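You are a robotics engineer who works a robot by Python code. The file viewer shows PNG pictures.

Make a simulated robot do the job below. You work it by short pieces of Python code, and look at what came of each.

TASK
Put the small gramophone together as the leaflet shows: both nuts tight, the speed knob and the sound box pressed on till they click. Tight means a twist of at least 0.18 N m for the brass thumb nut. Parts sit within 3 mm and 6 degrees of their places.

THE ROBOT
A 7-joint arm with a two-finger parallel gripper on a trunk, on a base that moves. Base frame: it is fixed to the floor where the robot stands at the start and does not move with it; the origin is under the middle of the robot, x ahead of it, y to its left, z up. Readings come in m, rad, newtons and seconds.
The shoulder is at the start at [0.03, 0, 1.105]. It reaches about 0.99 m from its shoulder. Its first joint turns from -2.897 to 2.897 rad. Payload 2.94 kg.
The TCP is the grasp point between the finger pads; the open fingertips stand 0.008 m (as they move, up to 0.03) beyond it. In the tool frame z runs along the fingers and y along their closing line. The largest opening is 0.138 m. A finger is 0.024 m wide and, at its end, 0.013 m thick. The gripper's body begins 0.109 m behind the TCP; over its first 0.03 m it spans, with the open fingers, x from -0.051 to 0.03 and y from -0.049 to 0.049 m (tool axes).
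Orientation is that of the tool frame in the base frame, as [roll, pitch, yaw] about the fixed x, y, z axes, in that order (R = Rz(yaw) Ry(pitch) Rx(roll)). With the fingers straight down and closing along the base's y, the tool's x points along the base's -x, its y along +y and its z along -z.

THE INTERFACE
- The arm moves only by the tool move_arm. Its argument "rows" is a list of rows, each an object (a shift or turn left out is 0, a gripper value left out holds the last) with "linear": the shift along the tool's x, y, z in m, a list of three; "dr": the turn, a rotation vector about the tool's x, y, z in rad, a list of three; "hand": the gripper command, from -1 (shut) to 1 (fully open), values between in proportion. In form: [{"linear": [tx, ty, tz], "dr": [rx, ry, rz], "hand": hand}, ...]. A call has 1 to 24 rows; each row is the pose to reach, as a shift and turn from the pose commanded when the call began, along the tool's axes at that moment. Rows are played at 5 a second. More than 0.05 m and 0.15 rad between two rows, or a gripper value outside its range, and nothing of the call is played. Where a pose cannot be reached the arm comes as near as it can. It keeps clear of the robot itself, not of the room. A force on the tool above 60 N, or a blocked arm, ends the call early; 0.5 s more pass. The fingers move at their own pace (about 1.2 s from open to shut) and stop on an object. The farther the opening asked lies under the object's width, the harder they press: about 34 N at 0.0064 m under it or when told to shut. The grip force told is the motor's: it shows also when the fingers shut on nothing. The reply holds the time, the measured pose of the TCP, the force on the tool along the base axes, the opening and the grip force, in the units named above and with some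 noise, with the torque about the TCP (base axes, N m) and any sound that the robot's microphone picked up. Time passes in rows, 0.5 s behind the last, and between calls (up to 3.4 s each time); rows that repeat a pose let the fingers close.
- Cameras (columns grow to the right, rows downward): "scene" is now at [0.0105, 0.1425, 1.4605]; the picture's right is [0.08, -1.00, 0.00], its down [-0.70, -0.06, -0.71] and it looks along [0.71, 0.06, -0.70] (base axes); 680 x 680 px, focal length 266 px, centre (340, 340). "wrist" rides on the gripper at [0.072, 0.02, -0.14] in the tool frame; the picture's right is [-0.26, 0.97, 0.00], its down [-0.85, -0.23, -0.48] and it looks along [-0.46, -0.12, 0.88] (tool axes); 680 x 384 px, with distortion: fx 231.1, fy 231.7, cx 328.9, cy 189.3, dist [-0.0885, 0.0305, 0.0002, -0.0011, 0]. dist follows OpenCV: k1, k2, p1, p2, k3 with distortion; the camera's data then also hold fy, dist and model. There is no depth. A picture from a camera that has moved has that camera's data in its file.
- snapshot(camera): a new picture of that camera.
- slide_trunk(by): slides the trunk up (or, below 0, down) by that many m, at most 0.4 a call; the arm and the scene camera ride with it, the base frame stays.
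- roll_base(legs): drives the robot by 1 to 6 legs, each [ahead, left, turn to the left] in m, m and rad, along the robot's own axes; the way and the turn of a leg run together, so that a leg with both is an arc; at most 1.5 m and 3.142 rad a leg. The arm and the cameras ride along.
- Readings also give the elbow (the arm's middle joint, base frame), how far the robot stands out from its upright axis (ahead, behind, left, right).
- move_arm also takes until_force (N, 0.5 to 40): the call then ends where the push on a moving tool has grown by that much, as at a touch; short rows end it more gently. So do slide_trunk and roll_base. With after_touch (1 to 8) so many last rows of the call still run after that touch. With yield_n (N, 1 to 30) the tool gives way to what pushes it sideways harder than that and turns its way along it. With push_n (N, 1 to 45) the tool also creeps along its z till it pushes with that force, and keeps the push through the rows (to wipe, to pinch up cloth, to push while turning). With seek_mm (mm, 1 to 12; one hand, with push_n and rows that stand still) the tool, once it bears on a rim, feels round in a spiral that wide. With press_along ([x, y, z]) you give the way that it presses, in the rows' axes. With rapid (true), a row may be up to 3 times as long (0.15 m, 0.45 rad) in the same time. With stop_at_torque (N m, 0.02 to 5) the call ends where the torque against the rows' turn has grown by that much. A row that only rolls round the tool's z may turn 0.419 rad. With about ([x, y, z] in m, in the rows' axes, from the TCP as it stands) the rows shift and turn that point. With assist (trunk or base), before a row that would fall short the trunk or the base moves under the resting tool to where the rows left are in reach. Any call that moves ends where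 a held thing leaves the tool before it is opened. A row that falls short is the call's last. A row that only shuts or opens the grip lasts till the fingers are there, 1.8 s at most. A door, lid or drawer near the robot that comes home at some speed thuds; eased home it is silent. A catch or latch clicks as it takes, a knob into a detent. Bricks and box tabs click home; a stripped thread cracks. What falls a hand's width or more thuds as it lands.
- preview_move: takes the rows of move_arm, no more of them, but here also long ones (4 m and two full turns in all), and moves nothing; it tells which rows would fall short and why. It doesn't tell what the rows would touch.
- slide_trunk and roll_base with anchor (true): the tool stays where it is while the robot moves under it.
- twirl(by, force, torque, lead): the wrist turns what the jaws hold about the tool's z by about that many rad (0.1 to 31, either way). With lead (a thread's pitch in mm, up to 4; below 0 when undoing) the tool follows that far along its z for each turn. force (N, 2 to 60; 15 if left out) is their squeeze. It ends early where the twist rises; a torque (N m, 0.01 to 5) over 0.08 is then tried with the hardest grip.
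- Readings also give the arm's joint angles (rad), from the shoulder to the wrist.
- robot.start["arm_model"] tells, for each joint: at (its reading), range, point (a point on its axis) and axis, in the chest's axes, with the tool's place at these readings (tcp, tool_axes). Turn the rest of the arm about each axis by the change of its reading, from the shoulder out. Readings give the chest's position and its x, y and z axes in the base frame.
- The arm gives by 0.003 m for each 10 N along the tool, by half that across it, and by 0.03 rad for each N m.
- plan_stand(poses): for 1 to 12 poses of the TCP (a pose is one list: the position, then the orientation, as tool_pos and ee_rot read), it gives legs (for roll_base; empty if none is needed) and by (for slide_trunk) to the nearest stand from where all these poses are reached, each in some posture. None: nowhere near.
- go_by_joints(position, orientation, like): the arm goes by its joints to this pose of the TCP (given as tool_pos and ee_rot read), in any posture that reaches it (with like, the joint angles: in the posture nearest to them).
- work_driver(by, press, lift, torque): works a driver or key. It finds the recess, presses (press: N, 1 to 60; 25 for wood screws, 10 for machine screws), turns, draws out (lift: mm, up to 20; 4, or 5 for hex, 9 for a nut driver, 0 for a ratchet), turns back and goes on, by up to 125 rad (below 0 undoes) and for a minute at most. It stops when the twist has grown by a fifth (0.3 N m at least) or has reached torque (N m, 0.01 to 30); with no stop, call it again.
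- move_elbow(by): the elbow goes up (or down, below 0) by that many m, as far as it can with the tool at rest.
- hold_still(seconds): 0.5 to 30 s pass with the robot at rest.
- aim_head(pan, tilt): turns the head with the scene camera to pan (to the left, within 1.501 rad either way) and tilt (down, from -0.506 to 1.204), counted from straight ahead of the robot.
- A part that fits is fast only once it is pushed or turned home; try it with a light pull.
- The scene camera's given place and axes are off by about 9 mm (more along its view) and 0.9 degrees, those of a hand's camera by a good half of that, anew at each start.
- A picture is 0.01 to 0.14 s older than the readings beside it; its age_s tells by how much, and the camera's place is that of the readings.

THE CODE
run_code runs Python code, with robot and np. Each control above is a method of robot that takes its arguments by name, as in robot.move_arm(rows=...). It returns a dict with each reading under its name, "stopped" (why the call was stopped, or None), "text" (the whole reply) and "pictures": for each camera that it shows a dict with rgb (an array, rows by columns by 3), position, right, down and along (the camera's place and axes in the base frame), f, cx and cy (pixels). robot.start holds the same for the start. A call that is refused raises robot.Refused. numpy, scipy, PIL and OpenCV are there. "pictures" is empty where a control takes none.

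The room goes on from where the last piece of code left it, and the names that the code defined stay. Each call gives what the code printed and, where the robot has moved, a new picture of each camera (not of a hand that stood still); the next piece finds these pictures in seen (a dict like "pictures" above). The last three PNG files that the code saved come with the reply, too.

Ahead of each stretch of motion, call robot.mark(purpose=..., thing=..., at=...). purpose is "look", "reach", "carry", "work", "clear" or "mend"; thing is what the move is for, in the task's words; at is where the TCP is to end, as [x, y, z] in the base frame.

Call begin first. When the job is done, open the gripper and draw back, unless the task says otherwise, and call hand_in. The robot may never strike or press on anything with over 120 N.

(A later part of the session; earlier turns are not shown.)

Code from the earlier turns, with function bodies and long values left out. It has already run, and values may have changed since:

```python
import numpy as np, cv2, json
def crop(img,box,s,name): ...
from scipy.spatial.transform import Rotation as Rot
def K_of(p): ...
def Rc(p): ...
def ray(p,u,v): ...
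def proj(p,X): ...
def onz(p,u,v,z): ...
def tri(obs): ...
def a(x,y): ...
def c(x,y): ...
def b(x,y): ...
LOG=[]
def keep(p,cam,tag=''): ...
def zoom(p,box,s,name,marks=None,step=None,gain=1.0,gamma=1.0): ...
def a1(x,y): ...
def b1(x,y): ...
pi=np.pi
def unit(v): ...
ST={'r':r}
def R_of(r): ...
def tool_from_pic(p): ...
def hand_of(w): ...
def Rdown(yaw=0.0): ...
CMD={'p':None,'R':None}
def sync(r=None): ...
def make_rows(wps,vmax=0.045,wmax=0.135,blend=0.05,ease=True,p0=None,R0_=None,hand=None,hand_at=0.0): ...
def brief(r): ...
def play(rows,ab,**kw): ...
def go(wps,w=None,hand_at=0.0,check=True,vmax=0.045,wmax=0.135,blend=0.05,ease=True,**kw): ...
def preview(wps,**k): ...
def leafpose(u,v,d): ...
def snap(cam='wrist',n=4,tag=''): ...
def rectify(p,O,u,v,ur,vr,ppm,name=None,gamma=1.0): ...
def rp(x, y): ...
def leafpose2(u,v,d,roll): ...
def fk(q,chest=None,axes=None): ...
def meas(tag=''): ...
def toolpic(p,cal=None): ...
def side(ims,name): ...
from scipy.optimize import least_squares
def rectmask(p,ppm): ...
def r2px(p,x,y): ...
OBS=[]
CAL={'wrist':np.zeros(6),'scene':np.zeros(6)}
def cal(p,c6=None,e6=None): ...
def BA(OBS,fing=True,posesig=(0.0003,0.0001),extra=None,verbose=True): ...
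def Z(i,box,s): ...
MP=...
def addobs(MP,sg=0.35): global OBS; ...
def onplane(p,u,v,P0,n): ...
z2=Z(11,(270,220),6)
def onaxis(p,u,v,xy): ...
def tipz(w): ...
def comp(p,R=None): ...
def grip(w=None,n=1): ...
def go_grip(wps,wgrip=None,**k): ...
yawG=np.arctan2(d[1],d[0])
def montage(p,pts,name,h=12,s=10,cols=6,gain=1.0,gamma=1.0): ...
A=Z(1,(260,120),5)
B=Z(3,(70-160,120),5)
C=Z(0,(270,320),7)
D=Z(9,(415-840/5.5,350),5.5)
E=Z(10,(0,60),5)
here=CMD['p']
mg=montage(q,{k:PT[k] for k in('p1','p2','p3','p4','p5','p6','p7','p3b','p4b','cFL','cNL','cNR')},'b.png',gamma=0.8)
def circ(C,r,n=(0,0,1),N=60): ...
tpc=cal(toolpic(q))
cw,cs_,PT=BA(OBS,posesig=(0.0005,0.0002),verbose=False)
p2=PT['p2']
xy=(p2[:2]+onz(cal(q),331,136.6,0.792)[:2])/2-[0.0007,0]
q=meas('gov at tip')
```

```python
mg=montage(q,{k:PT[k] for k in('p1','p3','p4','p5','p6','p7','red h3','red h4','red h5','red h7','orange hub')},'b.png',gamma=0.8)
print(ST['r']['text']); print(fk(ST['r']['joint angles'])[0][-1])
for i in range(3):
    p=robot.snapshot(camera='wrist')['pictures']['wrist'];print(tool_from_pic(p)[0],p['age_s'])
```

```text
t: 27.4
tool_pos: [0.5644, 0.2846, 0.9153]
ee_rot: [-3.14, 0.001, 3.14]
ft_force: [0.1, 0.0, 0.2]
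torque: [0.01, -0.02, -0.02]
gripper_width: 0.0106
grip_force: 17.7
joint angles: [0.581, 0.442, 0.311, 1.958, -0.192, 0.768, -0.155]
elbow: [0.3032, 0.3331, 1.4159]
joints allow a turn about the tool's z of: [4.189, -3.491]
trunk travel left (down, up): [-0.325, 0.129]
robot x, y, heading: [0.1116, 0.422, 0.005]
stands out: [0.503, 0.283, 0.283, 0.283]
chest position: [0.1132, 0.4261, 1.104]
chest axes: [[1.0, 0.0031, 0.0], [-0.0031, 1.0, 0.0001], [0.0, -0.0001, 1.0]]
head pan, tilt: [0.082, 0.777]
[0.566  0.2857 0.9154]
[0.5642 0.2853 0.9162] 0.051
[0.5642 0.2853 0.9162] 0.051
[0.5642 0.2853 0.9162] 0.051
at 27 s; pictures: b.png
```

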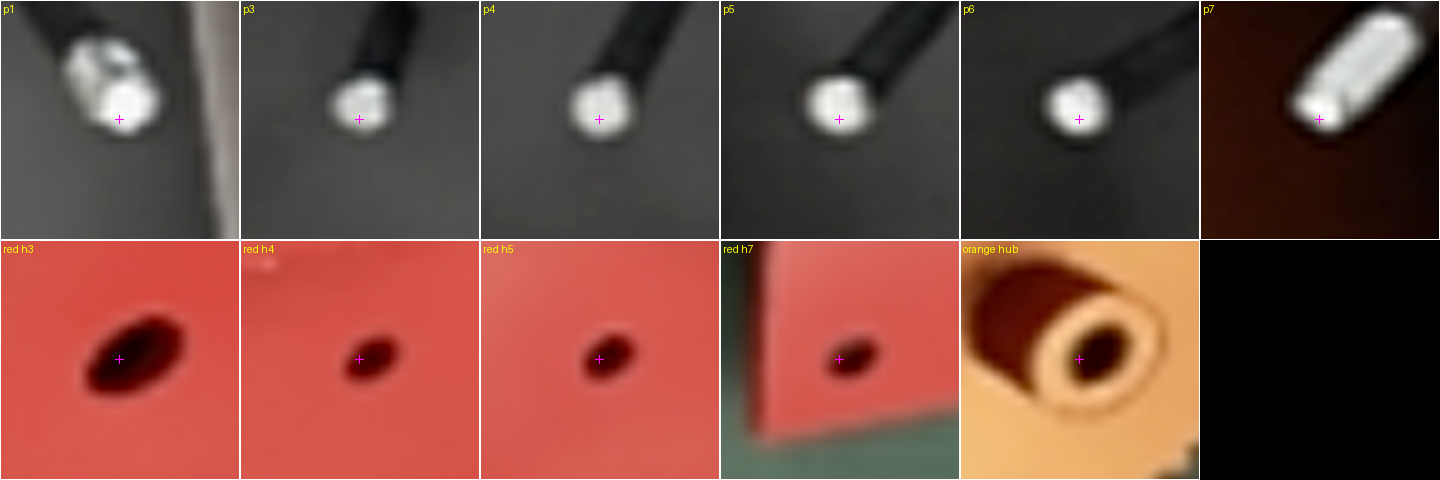

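```python
def pnp(p,obs,rs=0.002,ts=0.003,verbose=True):
    """obs: list of (X,u,v); returns the picture with its pose corrected"""
    X=np.array([o[0] for o in obs]);uv=np.array([o[1:3] for o in obs])
    def f(e): return np.r_[((proj(cal(p,None,e),X)-uv)/0.3).ravel(),e[:3]/rs,e[3:]/ts]
    s=least_squares(f,np.zeros(6),x_scale=1e-3,loss='soft_l1');e=s.x
    q=cal(p,None,e); Rq=Rc(q); tq=cal(toolpic(p)); R=Rq@Rc(tq).T; pos=q['position']-R@tq['position']
    q['tp'],q['tR']=pos,R
    if verbose: print('pnp tool',pos,'tilt',np.round(R[:2,2]*1e3,1),'vs reported',np.round((pos-tool_from_pic(p)[0])*1e3,2),'rms px',np.round(0.3*np.sqrt(np.mean(s.fun[:-6]**2)),2))
    return q
ob={'p1':(128,103),'p3':(362,104),'p4':(601,108),'p5':(840,104),'p6':(1079,106),'p7':(1320,108),'red h3':(134,355),'red h4':(371,359),'red h5':(609,357),'red h7':(852,358),'orange hub':(1100,354)}
qq=pnp(q,[(PT[k],*mg(k,*v)[1:]) for k,v in ob.items()])
for i in range(3):
    r=robot.hold_still(seconds=0.5); ST['r']=r
    p=robot.snapshot(camera='wrist')['pictures']['wrist']
    print(r['t'],r['tool_pos'],r['ee_rot'],tool_from_pic(p)[0],fk(r['joint angles'])[0][-1],r['chest position'])
q=meas('gov at tip 2')
mg=montage(q,{k:PT[k] for k in('p1','p3','p4','p5','p6','p7','red h3','red h4','red h5','red h7','orange hub')},'b.png',gamma=0.8)
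```

```text
pnp tool [0.5656 0.2845 0.9157] tilt [-1.7 -1.5] vs reported [ 1.33 -0.83 -0.57] rms px 0.23
27.9 [0.5645, 0.2847, 0.9154] [-3.14, 0.001, 3.14] [0.5643 0.2854 0.9163] [0.566  0.2857 0.9154] [0.1132, 0.4261, 1.104]
28.4 [0.5646, 0.2847, 0.9155] [-3.14, 0.001, 3.14] [0.5644 0.2854 0.9164] [0.566  0.2857 0.9154] [0.1132, 0.4261, 1.104]
28.9 [0.5646, 0.2847, 0.9155] [-3.14, 0.001, 3.14] [0.5644 0.2854 0.9164] [0.566  0.2857 0.9154] [0.1132, 0.4261, 1.104]
pic 20 tool [0.5644 0.2854 0.9164] meas-cmd mm [-1.61  1.04  0.94] mrad [-1.3 -0.2 -2.3] tilt [-0.3 -0.4]
at 29 s; pictures: scene, wrist, b.png
```

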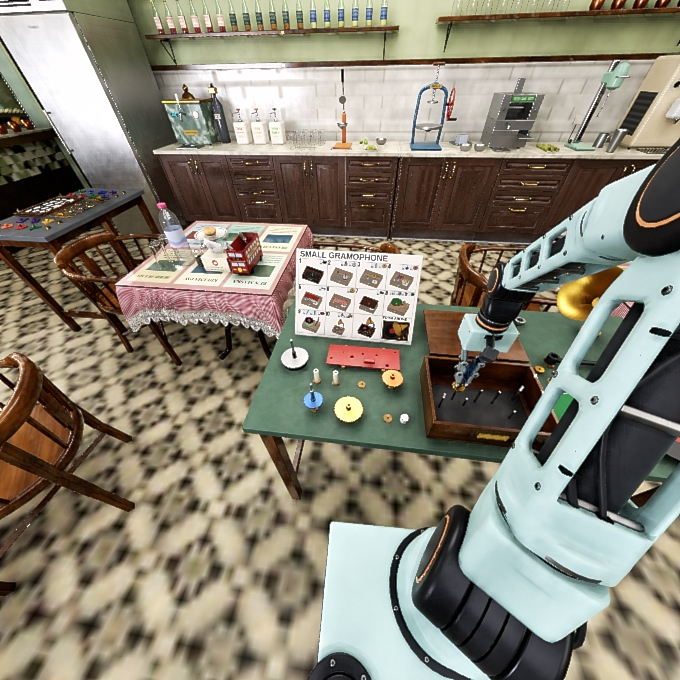

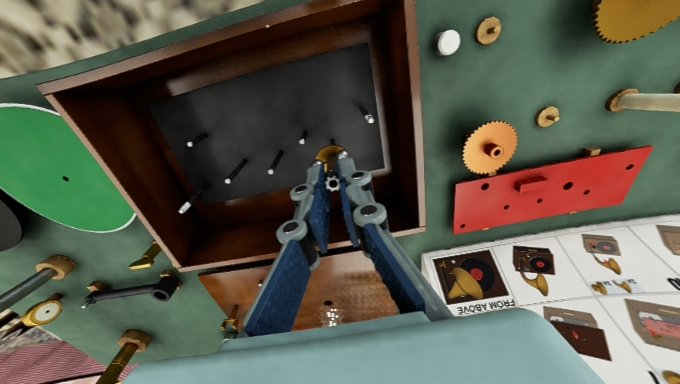

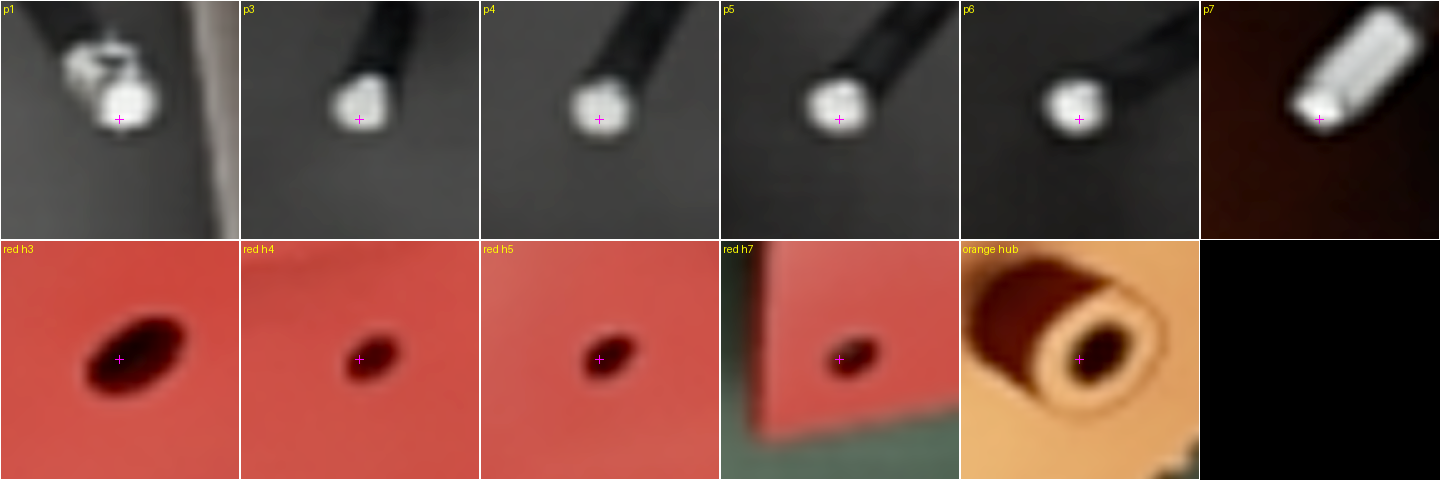

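```python
def sync(r=None):
    p,R=tool_from_pic(robot.snapshot(camera='wrist')['pictures']['wrist'])
    CMD['p'],CMD['R']=(p+np.array(ST['r']['tool_pos']))/2,R
def rel(d,R=None): return (CMD['p']+np.array(d,float),R)
def line(pts,step=0.005,R=None,w=None,**kw):
    """straight pieces in even short rows (world shifts from the commanded pose)"""
    rows,ab=make_rows([(CMD['p']+np.array(d,float),R,0) for d in pts],vmax=step,ease=False,hand=None if w is None else hand_of(w))
    assert len(rows)<=24,len(rows)
    return play(rows,ab,**kw)
robot.mark(purpose='carry',thing='governor',at=[0.566,0.285,0.852])
line([[0.0004,0.0005,-0.003],[0.0004,0.0005,-0.066]],step=0.005,until_force=3)
q=meas('gov down')
zoom(q,(260,100,400,240),7,'a.png',gamma=0.7);
```

```text
tool_pos=[0.5654, 0.2859, 0.8514] | ee_rot=[-3.14, 0.001, 3.14] | ft_force=[-0.3, -0.1, 0.2] | torque=[-0.03, -0.02, -0.01] | gripper_width=0.0106 | grip_force=17.4 | joint angles=[0.538, 0.571, 0.258, 1.984, -0.244, 0.616, -0.112] | stopped=stopped in row 14: the force on the tool changed by as much as was asked; the commanded pose now lies on the row's line, as far along as the tool got
   >> joints allow a turn about the tool's z of: [4.189, -3.665]
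   >> stopped in row 14: the force on the tool changed by as much as was asked; the commanded pose now lies on the row's line, as far along as the tool got
pic 21 tool [0.5647 0.2837 0.851 ] meas-cmd mm [-0.37 -1.08 -0.19] mrad [0. 0. 0.] tilt [-0.1 -1.2]
at 33 s; pictures: scene, wrist, a.png
```

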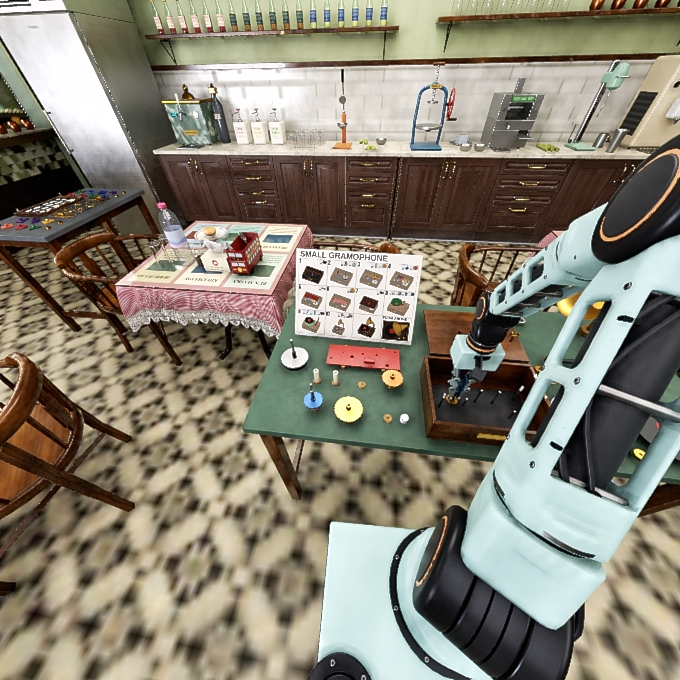

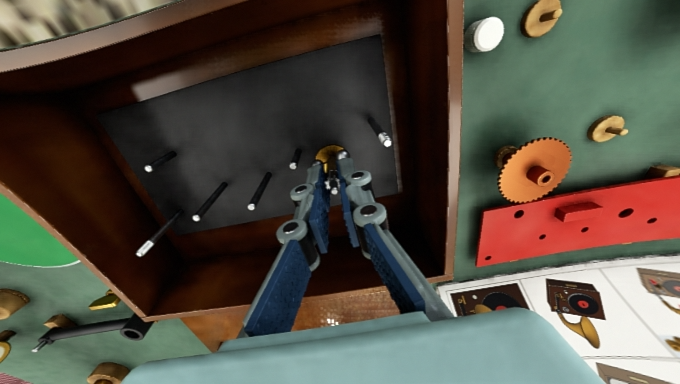

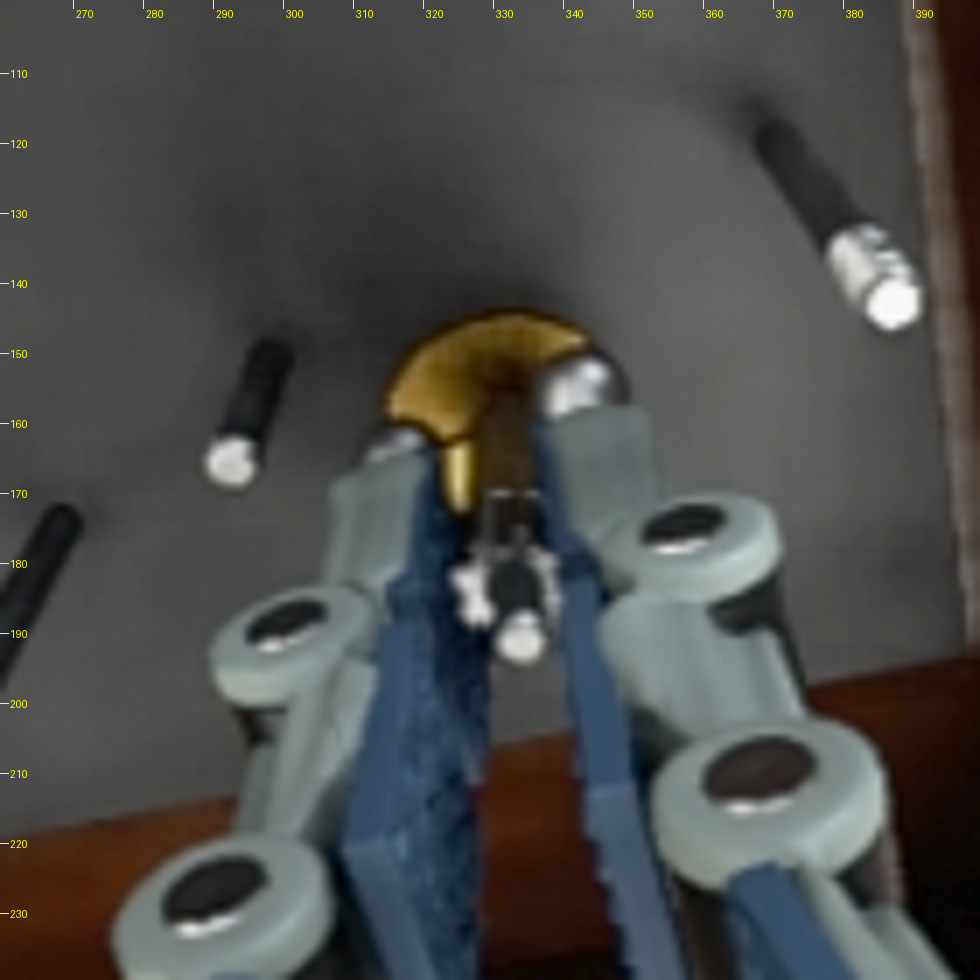

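```python
def play(rows,ab,**kw):
    p0=CMD['p'].copy();R0_=CMD['R'].copy()
    r=robot.move_arm(rows=rows,**kw); ST['r']=r
    soft=any(k in kw for k in('push_n','yield_n','seek_mm'))
    st=r['stopped']
    if st and not soft and ab is not None and "lies on the row's line" in st:
        import re
        j=int(re.search(r'row (\d+)',st).group(1))-1
        sync();pm=CMD['p'];Rm=CMD['R']
        P=[p0]+[a_[0] for a_ in ab[:j+1]];RR=[R0_]+[a_[1] for a_ in ab[:j+1]];best=None
        for i in range(max(0,j-3),j+1):
            d=P[i+1]-P[i];t=0 if d@d<1e-12 else np.clip((pm-P[i])@d/(d@d),0,1);x=P[i]+t*d
            if best is None or np.linalg.norm(x-pm)<best[0]: best=(np.linalg.norm(x-pm),x,RR[i+1])
        CMD['p']=best[1]
        CMD['R']=best[2] if Rot.from_matrix(best[2]@Rm.T).magnitude()<0.012 else Rm
    elif st or soft or ab is None: sync()
    else: CMD['p'],CMD['R']=ab[-1]
    brief(r); return r
def brief(r):
    ks=['tool_pos','ee_rot','ft_force','torque','gripper_width','grip_force','joint angles']
    known=('t:','tool_pos','ee_rot','ft_force','torque:','gripper_width','grip_force','joint angles','elbow','trunk travel','robot x','stands out','chest','head pan','at ','joints allow')
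    print(' | '.join(f"{k}={r.get(k)}" for k in ks))
    for l in r['text'].split('\n'):
        if not l.startswith(known): print('   >>',l)
def meas(tag=''):
    q=snap('wrist',3,tag); p,R=tool_from_pic(q); r=ST['r']
    q['rep']=p.copy();q['fk']=fk(r['joint angles'])[0][-1];q['cmd']=CMD['p'].copy();q['rd']=np.array(r['tool_pos'])
    best=(p+q['rd']+2*CMD['p'])/4 if np.linalg.norm(CMD['p']-p)<0.004 else (p+q['rd'])/2
    q['position']=np.array(q['position'])+best-p; q['tp'],q['tR']=best,R
    print('pic',q['id'],'cmd',CMD['p'],'| minus cmd: pic',np.round((p-CMD['p'])*1e3,1),'read',np.round((q['rd']-CMD['p'])*1e3,1),'fk',np.round((q['fk']-CMD['p'])*1e3,1),'rot',np.round(Rot.from_matrix(R@CMD['R'].T).as_rotvec()*1e3,1),'tilt',np.round(R[:2,2]*1e3,1))
    return q
def release_go(wopen,wps,w2=None,at=0.45,**k):
    """open, then travel in the same call"""
    rows,ab=make_rows(wps,**k)
    if w2 is not None:
        for j,row in enumerate(rows):
            if j>=at*len(rows): row['hand']=hand_of(w2)
    rows=[{'hand':hand_of(wopen)}]+rows; ab=[(CMD['p'],CMD['R'])]+ab
    assert len(rows)<=24,len(rows)
    return play(rows,ab)
q21=q
CMD['p']=np.array([0.5664,0.2848,0.8515]);CMD['R']=Rdown(0)
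robot.mark(purpose='clear',thing='governor',at=[0.566,0.285,0.93])
grip(0.021)
B=PT['grey top']
robot.mark(purpose='reach',thing='spring barrel',at=[B[0],B[1],0.85])
go([(np.array([0.5664,0.2848,0.96]),None,0.04),(np.array([B[0]-0.01,B[1]-0.03,0.975]),Rdown(0),0.05),(np.array([B[0],B[1],0.93]),Rdown(0))])
q=meas('over barrel')
zoom(q,(260,80,400,220),7,'a.png',marks=[proj(cal(q),B)]);
```

```text
tool_pos=[0.5653, 0.2858, 0.8514] | ee_rot=[-3.14, 0.001, 3.14] | ft_force=[0.1, -0.3, -0.3] | torque=[-0.03, 0.0, 0.02] | gripper_width=0.0213 | grip_force=0.0 | joint angles=[0.538, 0.569, 0.258, 1.984, -0.244, 0.614, -0.112]
   >> mean force: [0.22, 0.17, -0.35]
tool_pos=[0.6808, 0.7706, 0.9285] | ee_rot=[-3.139, 0.001, 3.14] | ft_force=[-0.3, 0.4, 0.5] | torque=[-0.01, 0.01, 0.01] | gripper_width=0.0213 | grip_force=0.0 | joint angles=[-0.384, 0.927, 0.368, 1.061, -0.318, 1.208, 0.733]
pic 22 cmd [0.6834 0.7696 0.93  ] | minus cmd: pic [-2.3 -0.3 -0.6] read [-2.6  1.  -1.5] fk [-1.4  0.2 -2.2] rot [-2.6  3.2 -1.2] tilt [-3.2 -2.6]
at 37 s; pictures: scene, wrist, a.png
```

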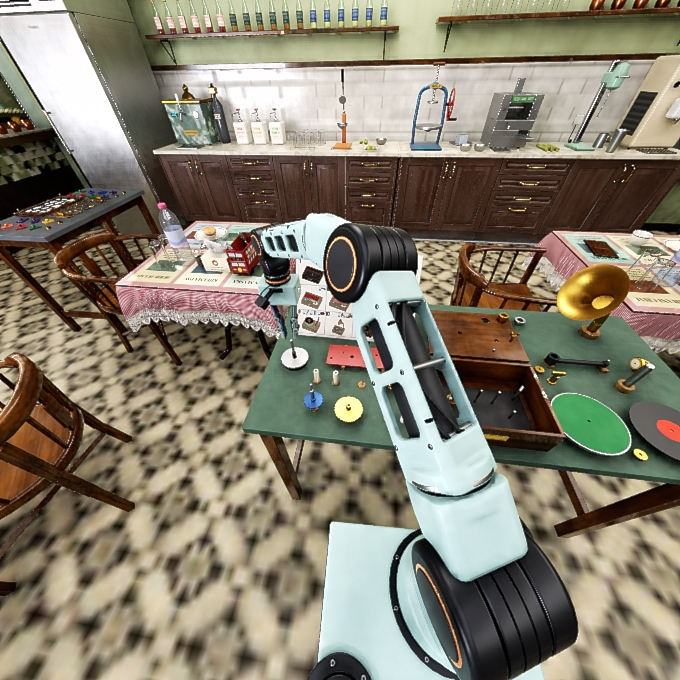

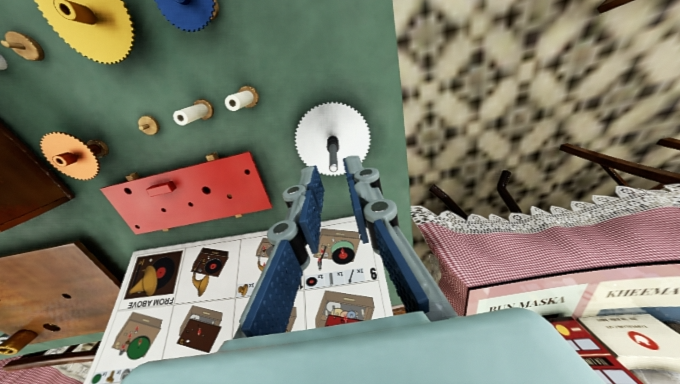

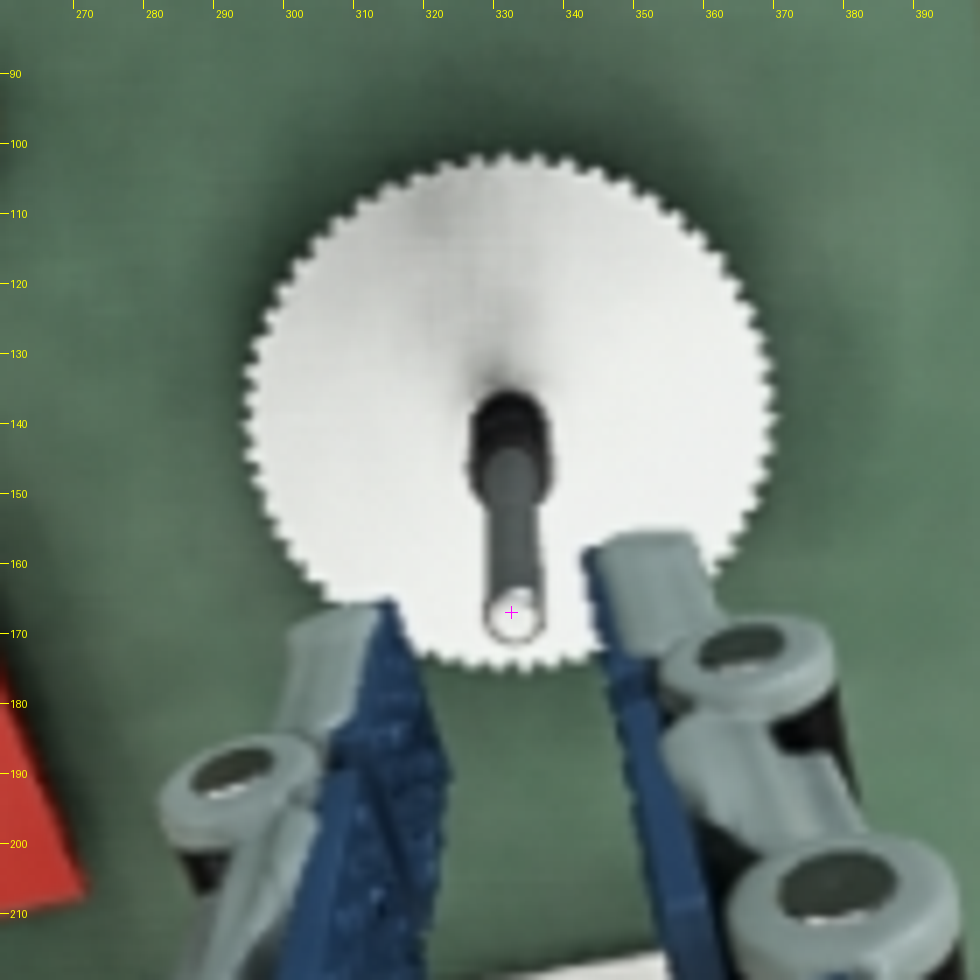

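```python
from scipy.ndimage import map_coordinates,gaussian_filter1d
def edgepts(pc,C,r,n=(0,0,1),dr=0.004,N=120,arc=None,chan=None,sign=0,mask=None,minc=12):
    """sub-pixel edge points near a circle; pc is a calibrated picture"""
    n=unit(n);a_=unit(np.cross([0,1,0],n)) if abs(n[1])<.9 else unit(np.cross(n,[0,0,1]));b_=np.cross(n,a_)
    img=pc['rgb'].astype(float);out=[]
    ts=np.linspace(0,2*pi,N,endpoint=False) if arc is None else np.concatenate([np.radians(np.arange(x,y,360/N)) for x,y in arc])
    rr=np.linspace(r-dr,r+dr,61)
    for t in ts:
        d=np.cos(t)*a_+np.sin(t)*b_;uv=proj(pc,np.array(C)+rr[:,None]*d)
        if uv.min()<1 or uv[:,0].max()>img.shape[1]-2 or uv[:,1].max()>img.shape[0]-2: continue
        if mask is not None and mask[uv[:,1].astype(int),uv[:,0].astype(int)].any(): continue
        pr=np.stack([map_coordinates(img[...,k],[uv[:,1],uv[:,0]],order=1) for k in range(3)],1)
        pxs=np.linalg.norm(uv[-1]-uv[0])/60
        if chan is not None: pr=(pr@np.array(chan,float))[:,None]
        g=gaussian_filter1d(pr,max(0.5/pxs,1),axis=0,order=1)/pxs
        s=np.linalg.norm(g,axis=1) if sign==0 else sign*g[:,0]
        i=s[3:-3].argmax()+3
        if s[i]<minc or i in(3,57): continue
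        den=s[i-1]-2*s[i]+s[i+1];o=0.5*(s[i-1]-s[i+1])/den if den<0 else 0
        out.append(uv[i]+o*(uv[i+1]-uv[i-1])/2)
    return np.array(out).reshape(-1,2)
def rays(pc,uv):
    n=cv2.undistortPointsIter(np.array(uv,float).reshape(-1,1,2),K_of(pc),np.array(pc.get('dist',np.zeros(5)),float),None,None,(3,50,1e-9))[:,0]
    return np.c_[n,np.ones(len(n))]@Rc(pc).T
def fitcirc(pcs,C,r,fix=(),it=2,arcs=None,show=None,**k):
    """horizontal circle (or z-normal in the pictures' frame) from one or more calibrated pictures"""
    x=np.r_[C,r].astype(float);free=[i for i,nm in enumerate('xyzr') if nm not in fix]
    for j in range(it):
        kk=dict(k); 
        if j: kk['dr']=k.get('dr',0.004)*0.7
        E=[edgepts(pc,x[:3],x[3],arc=None if arcs is None else arcs[i],**kk) for i,pc in enumerate(pcs)]
        D=[rays(pc,e) if len(e) else np.zeros((0,3)) for pc,e in zip(pcs,E)]
        def f(y):
            z=x.copy();z[free]=y;res=[]
            for pc,d in zip(pcs,D):
                X=pc['position']+d*((z[2]-pc['position'][2])/d[:,2])[:,None];res.append(np.linalg.norm(X[:,:2]-z[:2],axis=1)-z[3])
            return np.concatenate(res)*1e3
        s=least_squares(f,x[free],loss='cauchy',f_scale=0.6,x_scale=1e-3);x[free]=s.x
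    print('circle',x,'n',[len(e) for e in E],'mad mm',np.round(np.median(np.abs(s.fun)),2))
    if show:
        ims=[]
        for pc,e in zip(pcs,E):
            c=proj(pc,circ(x[:3],x[3]));lo=c.min(0)-8;hi=c.max(0)+8;sc=min(12,max(2,(800 if len(pcs)<3 else 500)/(hi-lo).max()))
            ims.append(zoom(pc,(lo[0],lo[1],hi[0],hi[1]),sc,None,marks=[c,proj(pc,x[:3])],gamma=0.8))
        side(ims,show)
    return x
xb=fitcirc([cal(q),cal(LOG[11]),cal(LOG[3]),cal(LOG[10])],[B[0],B[1],0.80],0.043,chan=(1,0,1),sign=-1,show='a.png')
print(onaxis(cal(LOG[11]),*z2(617,462)[1:],B),onaxis(cal(q),332.4,147,B),onaxis(cal(q),332.3,140.5,B),onz(cal(q),333,167.4,B[2]))
```

```text
circle [0.6837 0.7698 0.8021 0.0444] n [110, 117, 118, 101] mad mm 0.34
(np.float64(0.8251993876822661), np.float64(0.0003117195210376121)) (np.float64(0.8272856092890515), np.float64(0.00031878034340974997)) (np.float64(0.8030300932544374), np.float64(0.0004285088395700718)) [0.6838 0.7698 0.8826]
at 37 s; pictures: a.png
```

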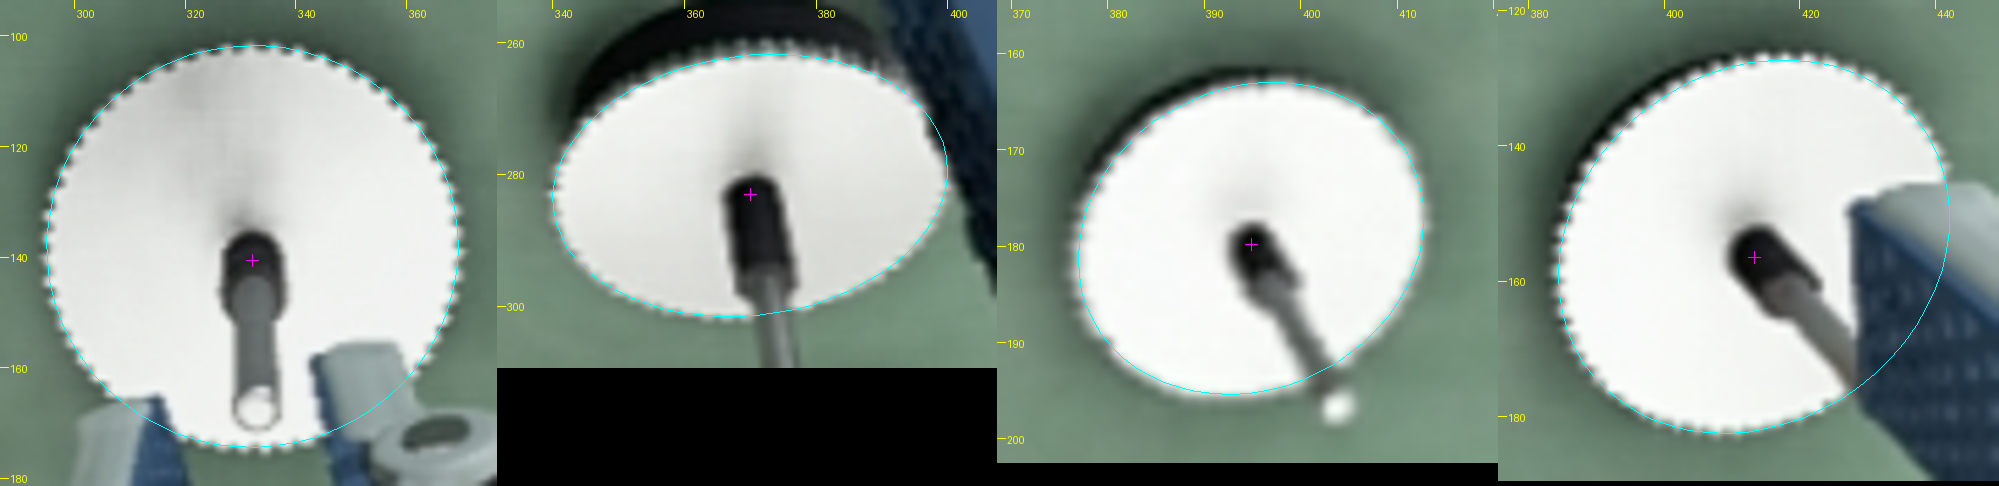

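```python
def to(q,target,R=None):
    """commanded pose that brings the true TCP (as in picture q) to target"""
    return (q['cmd']+np.array(target,float)-q['tp'],R)
def close_on(wcmd,wpre=None):
    rows=([{'hand':hand_of(wpre)}] if wpre else [])+[{'hand':hand_of(wcmd)}]*2
    r=robot.move_arm(rows=rows);ST['r']=r;brief(r);return r
xq=fitcirc([cal(q)],xb[:3],xb[3],fix='z',chan=(1,0,1),sign=-1)
tgt=np.array([xq[0],xq[1],0.8365])
go([to(q,tgt)],vmax=0.025)
close_on(0.0098,0.015)
q=meas('barrel gripped')
tpc=cal(toolpic(q))
xh=fitcirc([cal(q)],xb[:3],xb[3],fix='z',chan=(1,0,1),sign=-1,show='a.png'); print(xh[:3]-q['tp'])
```

```text
circle [0.6843 0.7699 0.8021 0.0445] n [108] mad mm 0.49
tool_pos=[0.6855, 0.77, 0.8378] | ee_rot=[-3.139, 0.001, 3.14] | ft_force=[0.3, 0.4, 0.1] | torque=[-0.01, -0.03, -0.02] | gripper_width=0.0213 | grip_force=0.1 | joint angles=[-0.396, 1.052, 0.332, 1.087, -0.335, 1.052, 0.742]
tool_pos=[0.6855, 0.7699, 0.8378] | ee_rot=[-3.139, 0.001, 3.14] | ft_force=[0.2, -0.3, -0.4] | torque=[-0.02, 0.04, 0.02] | gripper_width=0.0137 | grip_force=14.9 | joint angles=[-0.396, 1.052, 0.332, 1.087, -0.335, 1.052, 0.742]
   >> mean force: [0.08, 0.03, 0.09]
pic 23 cmd [0.6856 0.7697 0.837 ] | minus cmd: pic [-0.3 -0.3  1.5] read [-0.1  0.2  0.8] fk [ 0.7  1.  -0.1] rot [-2.5 -0.6 -0.8] tilt [ 0.6 -2.5]
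circle [0.6839 0.7696 0.8021 0.0446] n [103] mad mm 0.74
[-0.0016 -0.0001 -0.0355]
at 40 s; pictures: scene, wrist, a.png
```

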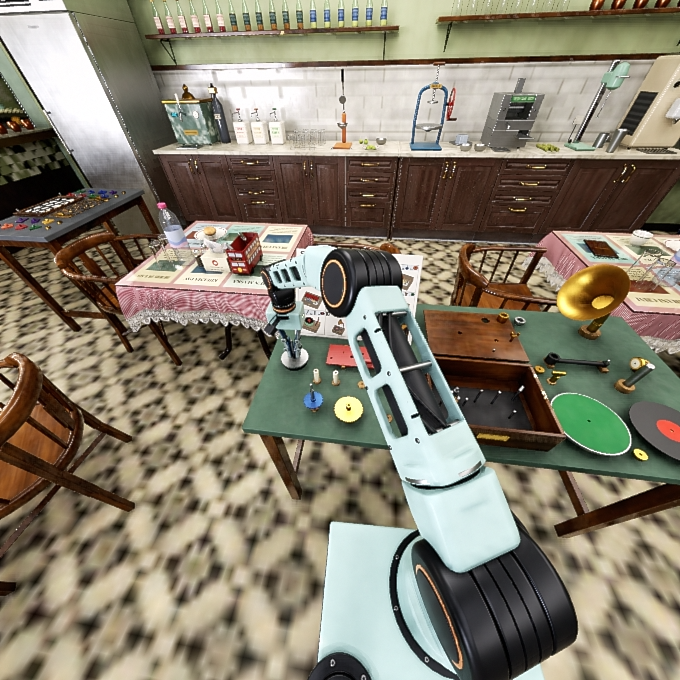

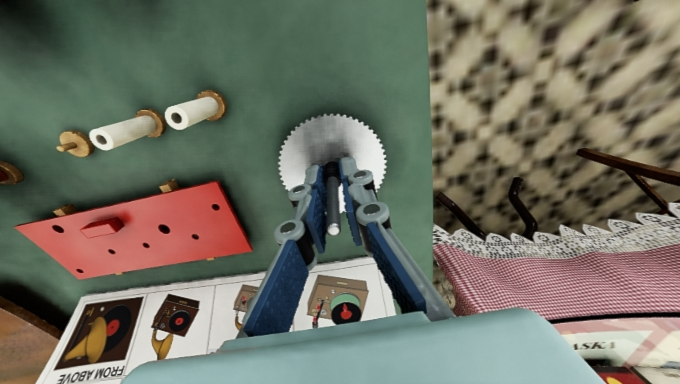

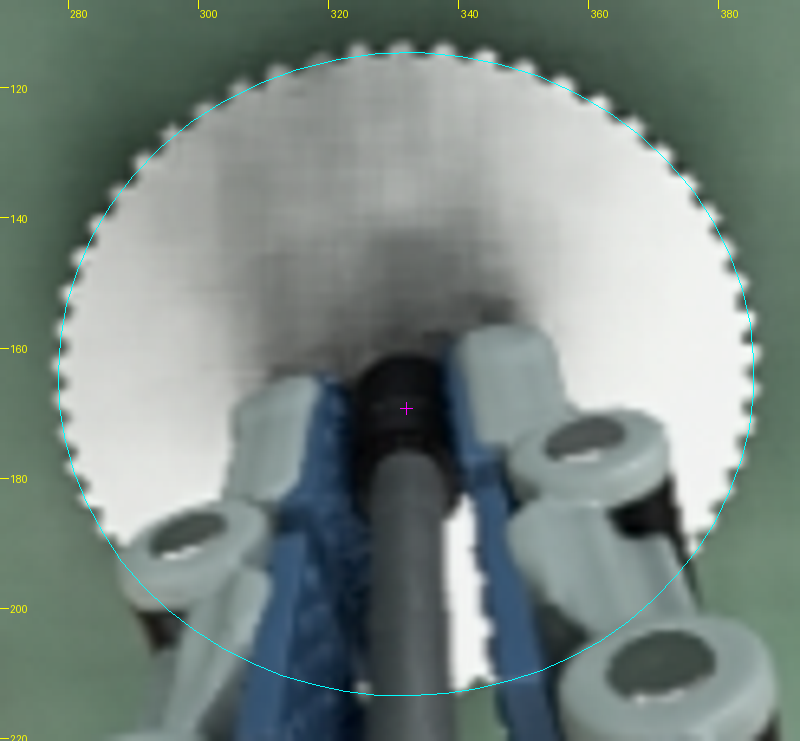

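```python
qB=q
def blob(p,uv,rad=4.5,dark=False,frac=0.55):
    g=p['rgb'].astype(float).mean(2); g=255-g if dark else g; u,v=uv
    for it in range(3):
        s=4;n=int(rad*s)+1;xs=np.arange(-n,n+1)/s;XX,YY=np.meshgrid(xs,xs);m=XX**2+YY**2<=rad**2
        t=map_coordinates(g,[v+YY,u+XX],order=1);lo=np.percentile(t[m],15);hi=t[m].max()
        w=np.clip((t-(lo+frac*(hi-lo)))/(0.15*(hi-lo))+.5,0,1)*m
        u,v=u+(w*XX).sum()/w.sum(),v+(w*YY).sum()/w.sum()
    return u,v
for k,v in ob.items(): MP[k].append((19,*mg(k,*v)[1:])) if False else None
mg19=montage(LOG[19],{k:PT[k] for k in ob},'b.png')
for k,v in ob.items(): MP[k].append(mg19(k,*v))
ks=('p1','p2','p3','p4','p5','p6','p7','p3b','p4b','red h3','red h4','red h5','red h6','red h7','orange hub')
mg=montage(q21,{k:PT[k] for k in ks},'b.png',gamma=0.8)
zoom(qB,(315,210,355,250),20,'a.png');
```

```text
at 40 s; pictures: b.png, a.png
```

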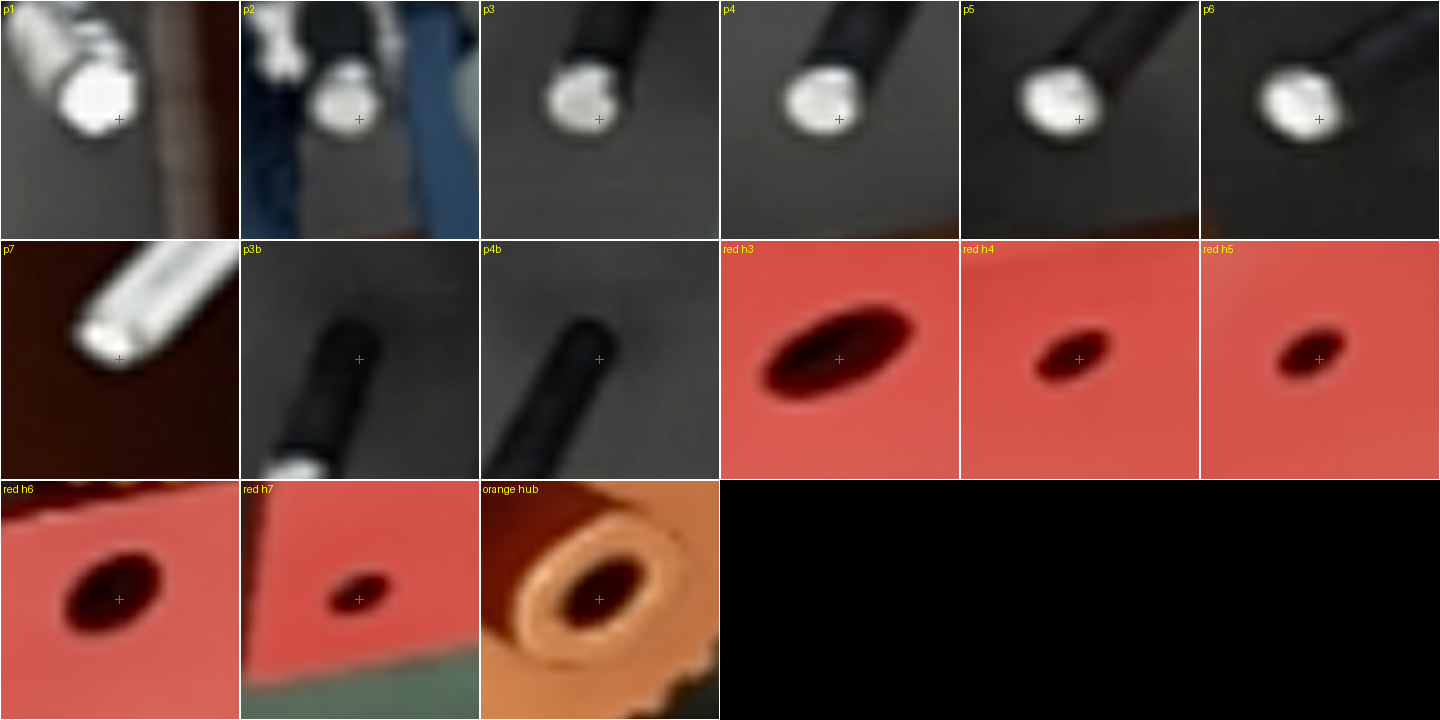

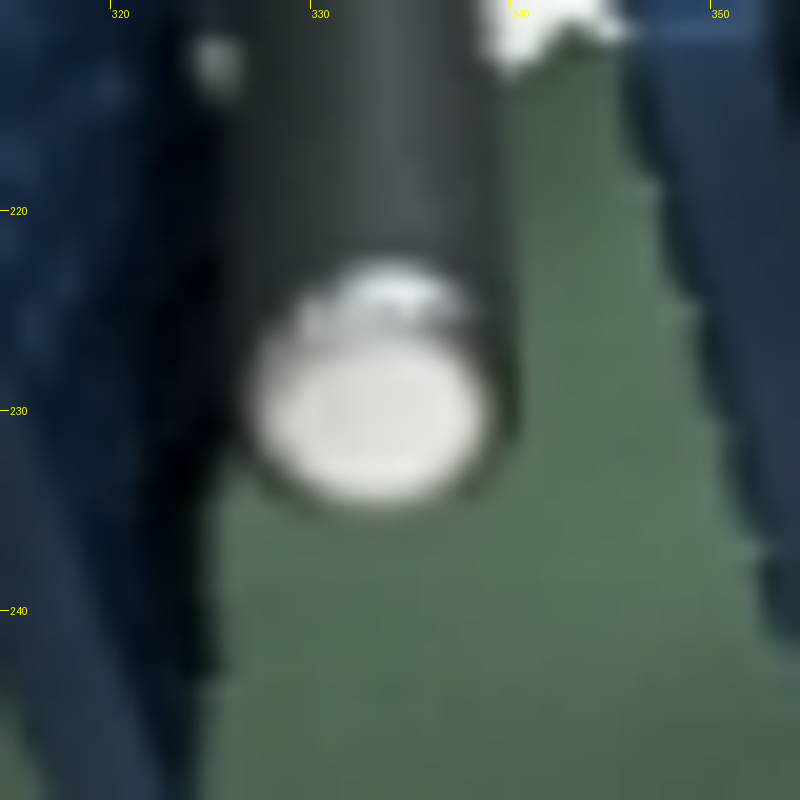

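```python
for k,v in {'p1':(98,99),'p2':(345,106),'p3':(582,101),'p4':(822,103),'p5':(1060,103),'p6':(1300,105),'p7':(103,339),'red h3':(837,352),'red h4':(1072,355),'red h5':(1311,353),'red h6':(112,592),'red h7':(358,593),'orange hub':(602,591)}.items(): MP[k].append(mg(k,*v))
for k in ('cFL','cNR','cNL','cFR','cNLb','stand a','stand b','leaf BR','red NL'):
    addobs({k:MP[k]},sg=1.0)
addobs({k:v for k,v in MP.items() if k not in('cFL','cNR','cNL','cFR','cNLb','stand a','stand b','leaf BR','red NL')},sg=0.3)
cw,cs_,PT=BA(OBS,posesig=(0.0007,0.0008)); CAL['wrist']=cw;CAL['scene']=cs_
for k in MP:
    if k[0] in 'pr': print(k,PT[k])
pc=cal(qB)
xh=fitcirc([pc],xb[:3],xb[3],fix='z',chan=(1,0,1),sign=-1)
tipB=onz(pc,333.3,230.3,0.8826); print(xh[:3]-qB['tp'],tipB-qB['tp'])
```

```text
wrist [-6.36 -0.3  -2.72 -2.96 -3.78 -3.57] +- [1.59 0.81 1.1  0.58 0.56 0.66]
scene [-13.77 -10.75   8.99   8.54  -0.41  -5.21] +- [3.47 2.24 1.68 2.15 2.89 1.45]
  pic 0 31 rms 0.61 [-0.13  0.13 -0.01  0.25  0.11 -0.15]
  pic 1 25 rms 0.35 [-0.06  0.3   0.16  0.54  0.23 -0.3 ]
  pic 2 17 rms 0.44 [-0.   -0.06 -0.01 -0.1   0.01  0.  ]
  pic 3 116 rms 0.31 [ 0.14  0.24  1.41  0.61 -0.46  0.1 ]
  pic 4 46 rms 0.14 [ 0.1  -0.2   0.42 -0.28 -0.16  0.  ]
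  pic 6 79 rms 0.15 [-0.11 -0.09  0.08 -0.44 -0.04 -0.35]
  pic 8 87 rms 0.15 [ 0.15  0.03 -0.27 -0.23  0.18 -0.59]
  pic 9 13 rms 0.41 [ 0.11 -0.09  0.04 -0.09 -0.13  0.11]
  pic 10 83 rms 0.28 [-0.05 -0.21 -0.21  0.23  0.7   0.08]
  pic 11 9 rms 0.35 [-0.17  0.14 -0.3  -0.08 -0.31 -0.02]
  pic 14 7 rms 0.15 [ 0.   -0.01  0.04  0.05  0.05  0.02]
  pic 18 8 rms 0.32 [ 0.05 -0.06 -0.02 -0.3  -0.64 -0.14]
  pic 19 11 rms 0.37 [ 0.01 -0.15 -0.52 -0.61  0.65  0.79]
  pic 21 13 rms 0.26 [-0.18  0.04 -0.1   1.06  0.74  0.03]
cam in tool [ 0.0776  0.0185 -0.1413] finger res [[-1.3, -0.7], [0.6, -0.6], [-0.5, -0.4], [0.6, -0.3]]
red h1 [0.6957 0.6501 0.7949]
red h3 [0.7056 0.5815 0.7951]
red h4 [0.7207 0.5465 0.7949]
red h5 [0.7189 0.4996 0.7951]
red h7 [0.7351 0.437  0.7952]
red h6 [0.676  0.4664 0.795 ]
red NL [0.6716 0.6644 0.7937]
p1 [0.538  0.3258 0.8579]
p2 [0.5662 0.2853 0.8499]
p3 [0.5483 0.2571 0.8274]
p4 [0.5631 0.222  0.8496]
p5 [0.5612 0.1751 0.8497]
p6 [0.5185 0.1415 0.827 ]
p7 [0.5776 0.1126 0.858 ]
p3b [0.5484 0.2568 0.792 ]
p4b [0.563 0.222 0.793]
circle [0.684  0.7697 0.8021 0.0446] n [103] mad mm 0.71
[-0.0015 -0.     -0.0355] [-0.0021  0.0004  0.045 ]
at 40 s; pictures: none, as the robot has not moved
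```

```python
PINS=('p1','p2','p3','p4','p5','p6','p7')
def autopins(q,ks,name='b.png',extra=(),rad=4.5):
    pc=cal(q);obs=[]
    for k in ks:
        uv=proj(pc,PT[k])[0]; d=(PT[k]-pc['position'])@pc['along']
        u,v=blob(q,uv,rad=max(3.5,0.0042*231/d)); obs.append((PT[k],u,v)); print('  ',k,np.round([u-uv[0],v-uv[1]],1),end='')
    print()
    qq=pnp(q,obs+list(extra),rs=0.0008,ts=0.002)
    out=dict(q); out['tp'],out['tR']=qq['tp'],qq['tR']; out['pc']=qq
    return out,obs
p6=PT['p6']; here=CMD['p']
robot.mark(purpose='carry',thing='spring barrel',at=[p6[0],p6[1],0.851])
go([(np.array([here[0],here[1],0.97]),None,0.05),(np.array([p6[0]+0.008,p6[1]+0.03,0.965]),Rdown(0),0.04),(np.array([p6[0]+0.0013,p6[1],0.905]),Rdown(0))])
q=meas('barrel hover')
mg=montage(q,{k:PT[k] for k in PINS},'b.png',gamma=0.8,cols=7)
```

```text
tool_pos=[0.5183, 0.1427, 0.9033] | ee_rot=[3.14, -0.001, 3.14] | ft_force=[-0.6, -0.3, -3.5] | torque=[0.0, 0.01, 0.0] | gripper_width=0.0137 | grip_force=15.7 | joint angles=[0.836, 0.515, 0.234, 1.868, -0.162, 0.777, -0.51]
pic 24 cmd [0.5198 0.1415 0.905 ] | minus cmd: pic [-0.4  0.8 -1.9] read [-1.5  1.2 -1.7] fk [ 0.6  0.9 -2. ] rot [2.6 0.  0.5] tilt [-0.   2.6]
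at 45 s; pictures: scene, wrist, b.png
```

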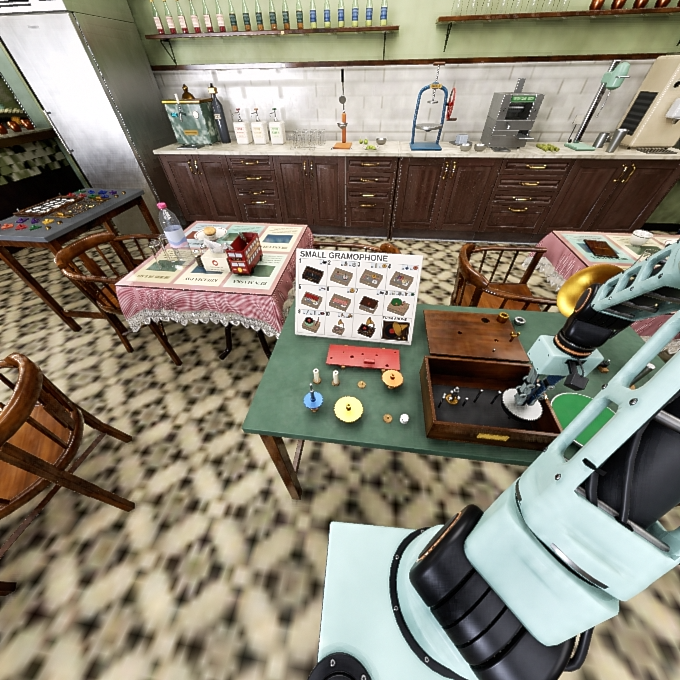

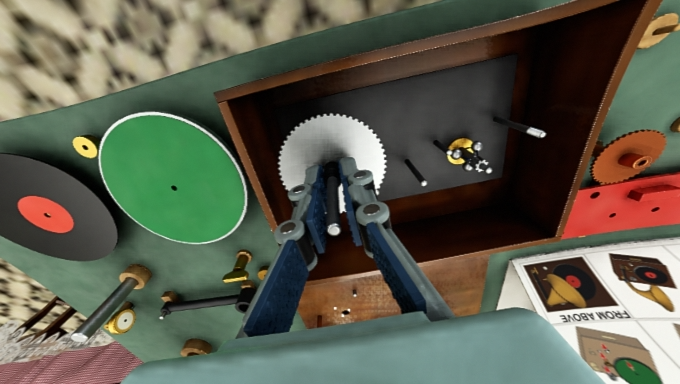

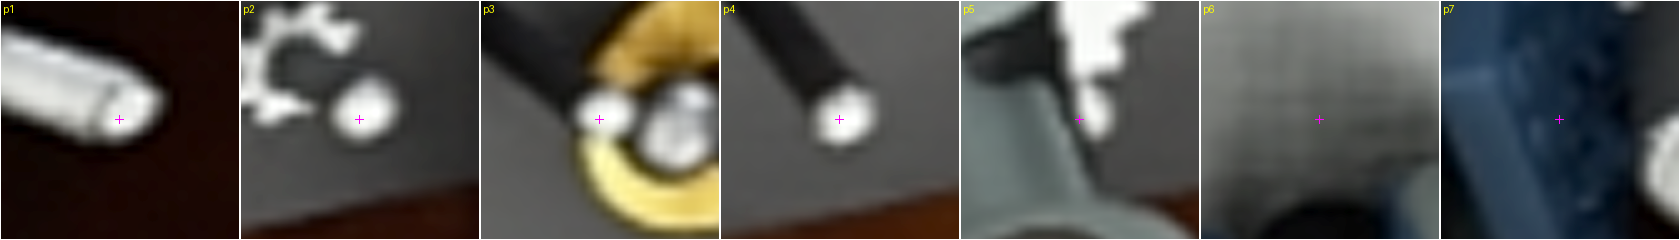

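```python
def loc(q,obs,ts=0.001):
    qq=pnp(q,obs,rs=0.0008,ts=ts); out=dict(q); out['tp'],out['tR'],out['pc']=qq['tp'],qq['tR'],qq; return out
ob={'p1':(130,110),'p2':(365,109),'p3':(605,114),'p4':(845,116)}
ex=[(PT[k],*blob(q,proj(cal(q),PT[k])[0],rad=5,dark=True)) for k in('red h5','red h7')]
print([np.round(np.array(e[1:])-proj(cal(q),e[0])[0],1) for e in ex])
ql=loc(q,[(PT[k],*mg(k,*v)[1:]) for k,v in ob.items()]+ex)
xh=fitcirc([ql['pc']],ql['tp']+[-0.0015,0,-0.0355],xb[3],fix='z',chan=(1,0,1),sign=-1,arcs=[[(100,260)]]); print('barrel centre',xh[:3],'pin',p6, xh[:3]-ql['tp'])
print(blob(q,(333.3,230.3),rad=8),blob(qB,(333.3,230.3),rad=8))
```

```text
[array([ 1.1, -0.4]), array([-7.2, -1.8])]
pnp tool [0.52   0.1415 0.9039] tilt [0.2 2.6] vs reported [ 0.69 -0.5  -0.19] rms px 2.28
circle [0.5167 0.1416 0.8684 0.0436] n [54] mad mm 0.52
barrel centre [0.5167 0.1416 0.8684] pin [0.5185 0.1415 0.827 ] [-0.0033  0.0001 -0.0355]
(np.float64(333.3064801764598), np.float64(229.16300345717949)) (np.float64(333.4067130309025), np.float64(229.32446922498715))
at 45 s; pictures: none, as the robot has not moved
```

```python
robot.mark(purpose='carry',thing='spring barrel',at=[0.5198,0.1413,0.8516])
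line([[-0.0002,-0.0003,-0.005],[-0.0002,-0.0003,-0.058]],step=0.005,until_force=4.5)
q=meas('barrel down')
```

```text
tool_pos=[0.5177, 0.1426, 0.8869] | ee_rot=[3.14, -0.001, 3.14] | ft_force=[-1.2, 0.9, -3.2] | torque=[0.03, 0.0, 0.0] | gripper_width=0.0137 | grip_force=16.1 | joint angles=[0.831, 0.543, 0.223, 1.881, -0.169, 0.738, -0.506]
   >> stopped in row 6: the force on the tool changed by as much as was asked; the commanded pose now lies on the row's line, as far along as the tool got
pic 25 cmd [0.5196 0.1412 0.8876] | minus cmd: pic [-2.1  2.1  0.7] read [-1.9  1.4 -0.7] fk [-1.8  0.9 -1.4] rot [ 2.8  2.1 -0.9] tilt [-2.1  2.8]
at 46 s; pictures: scene, wrist
```

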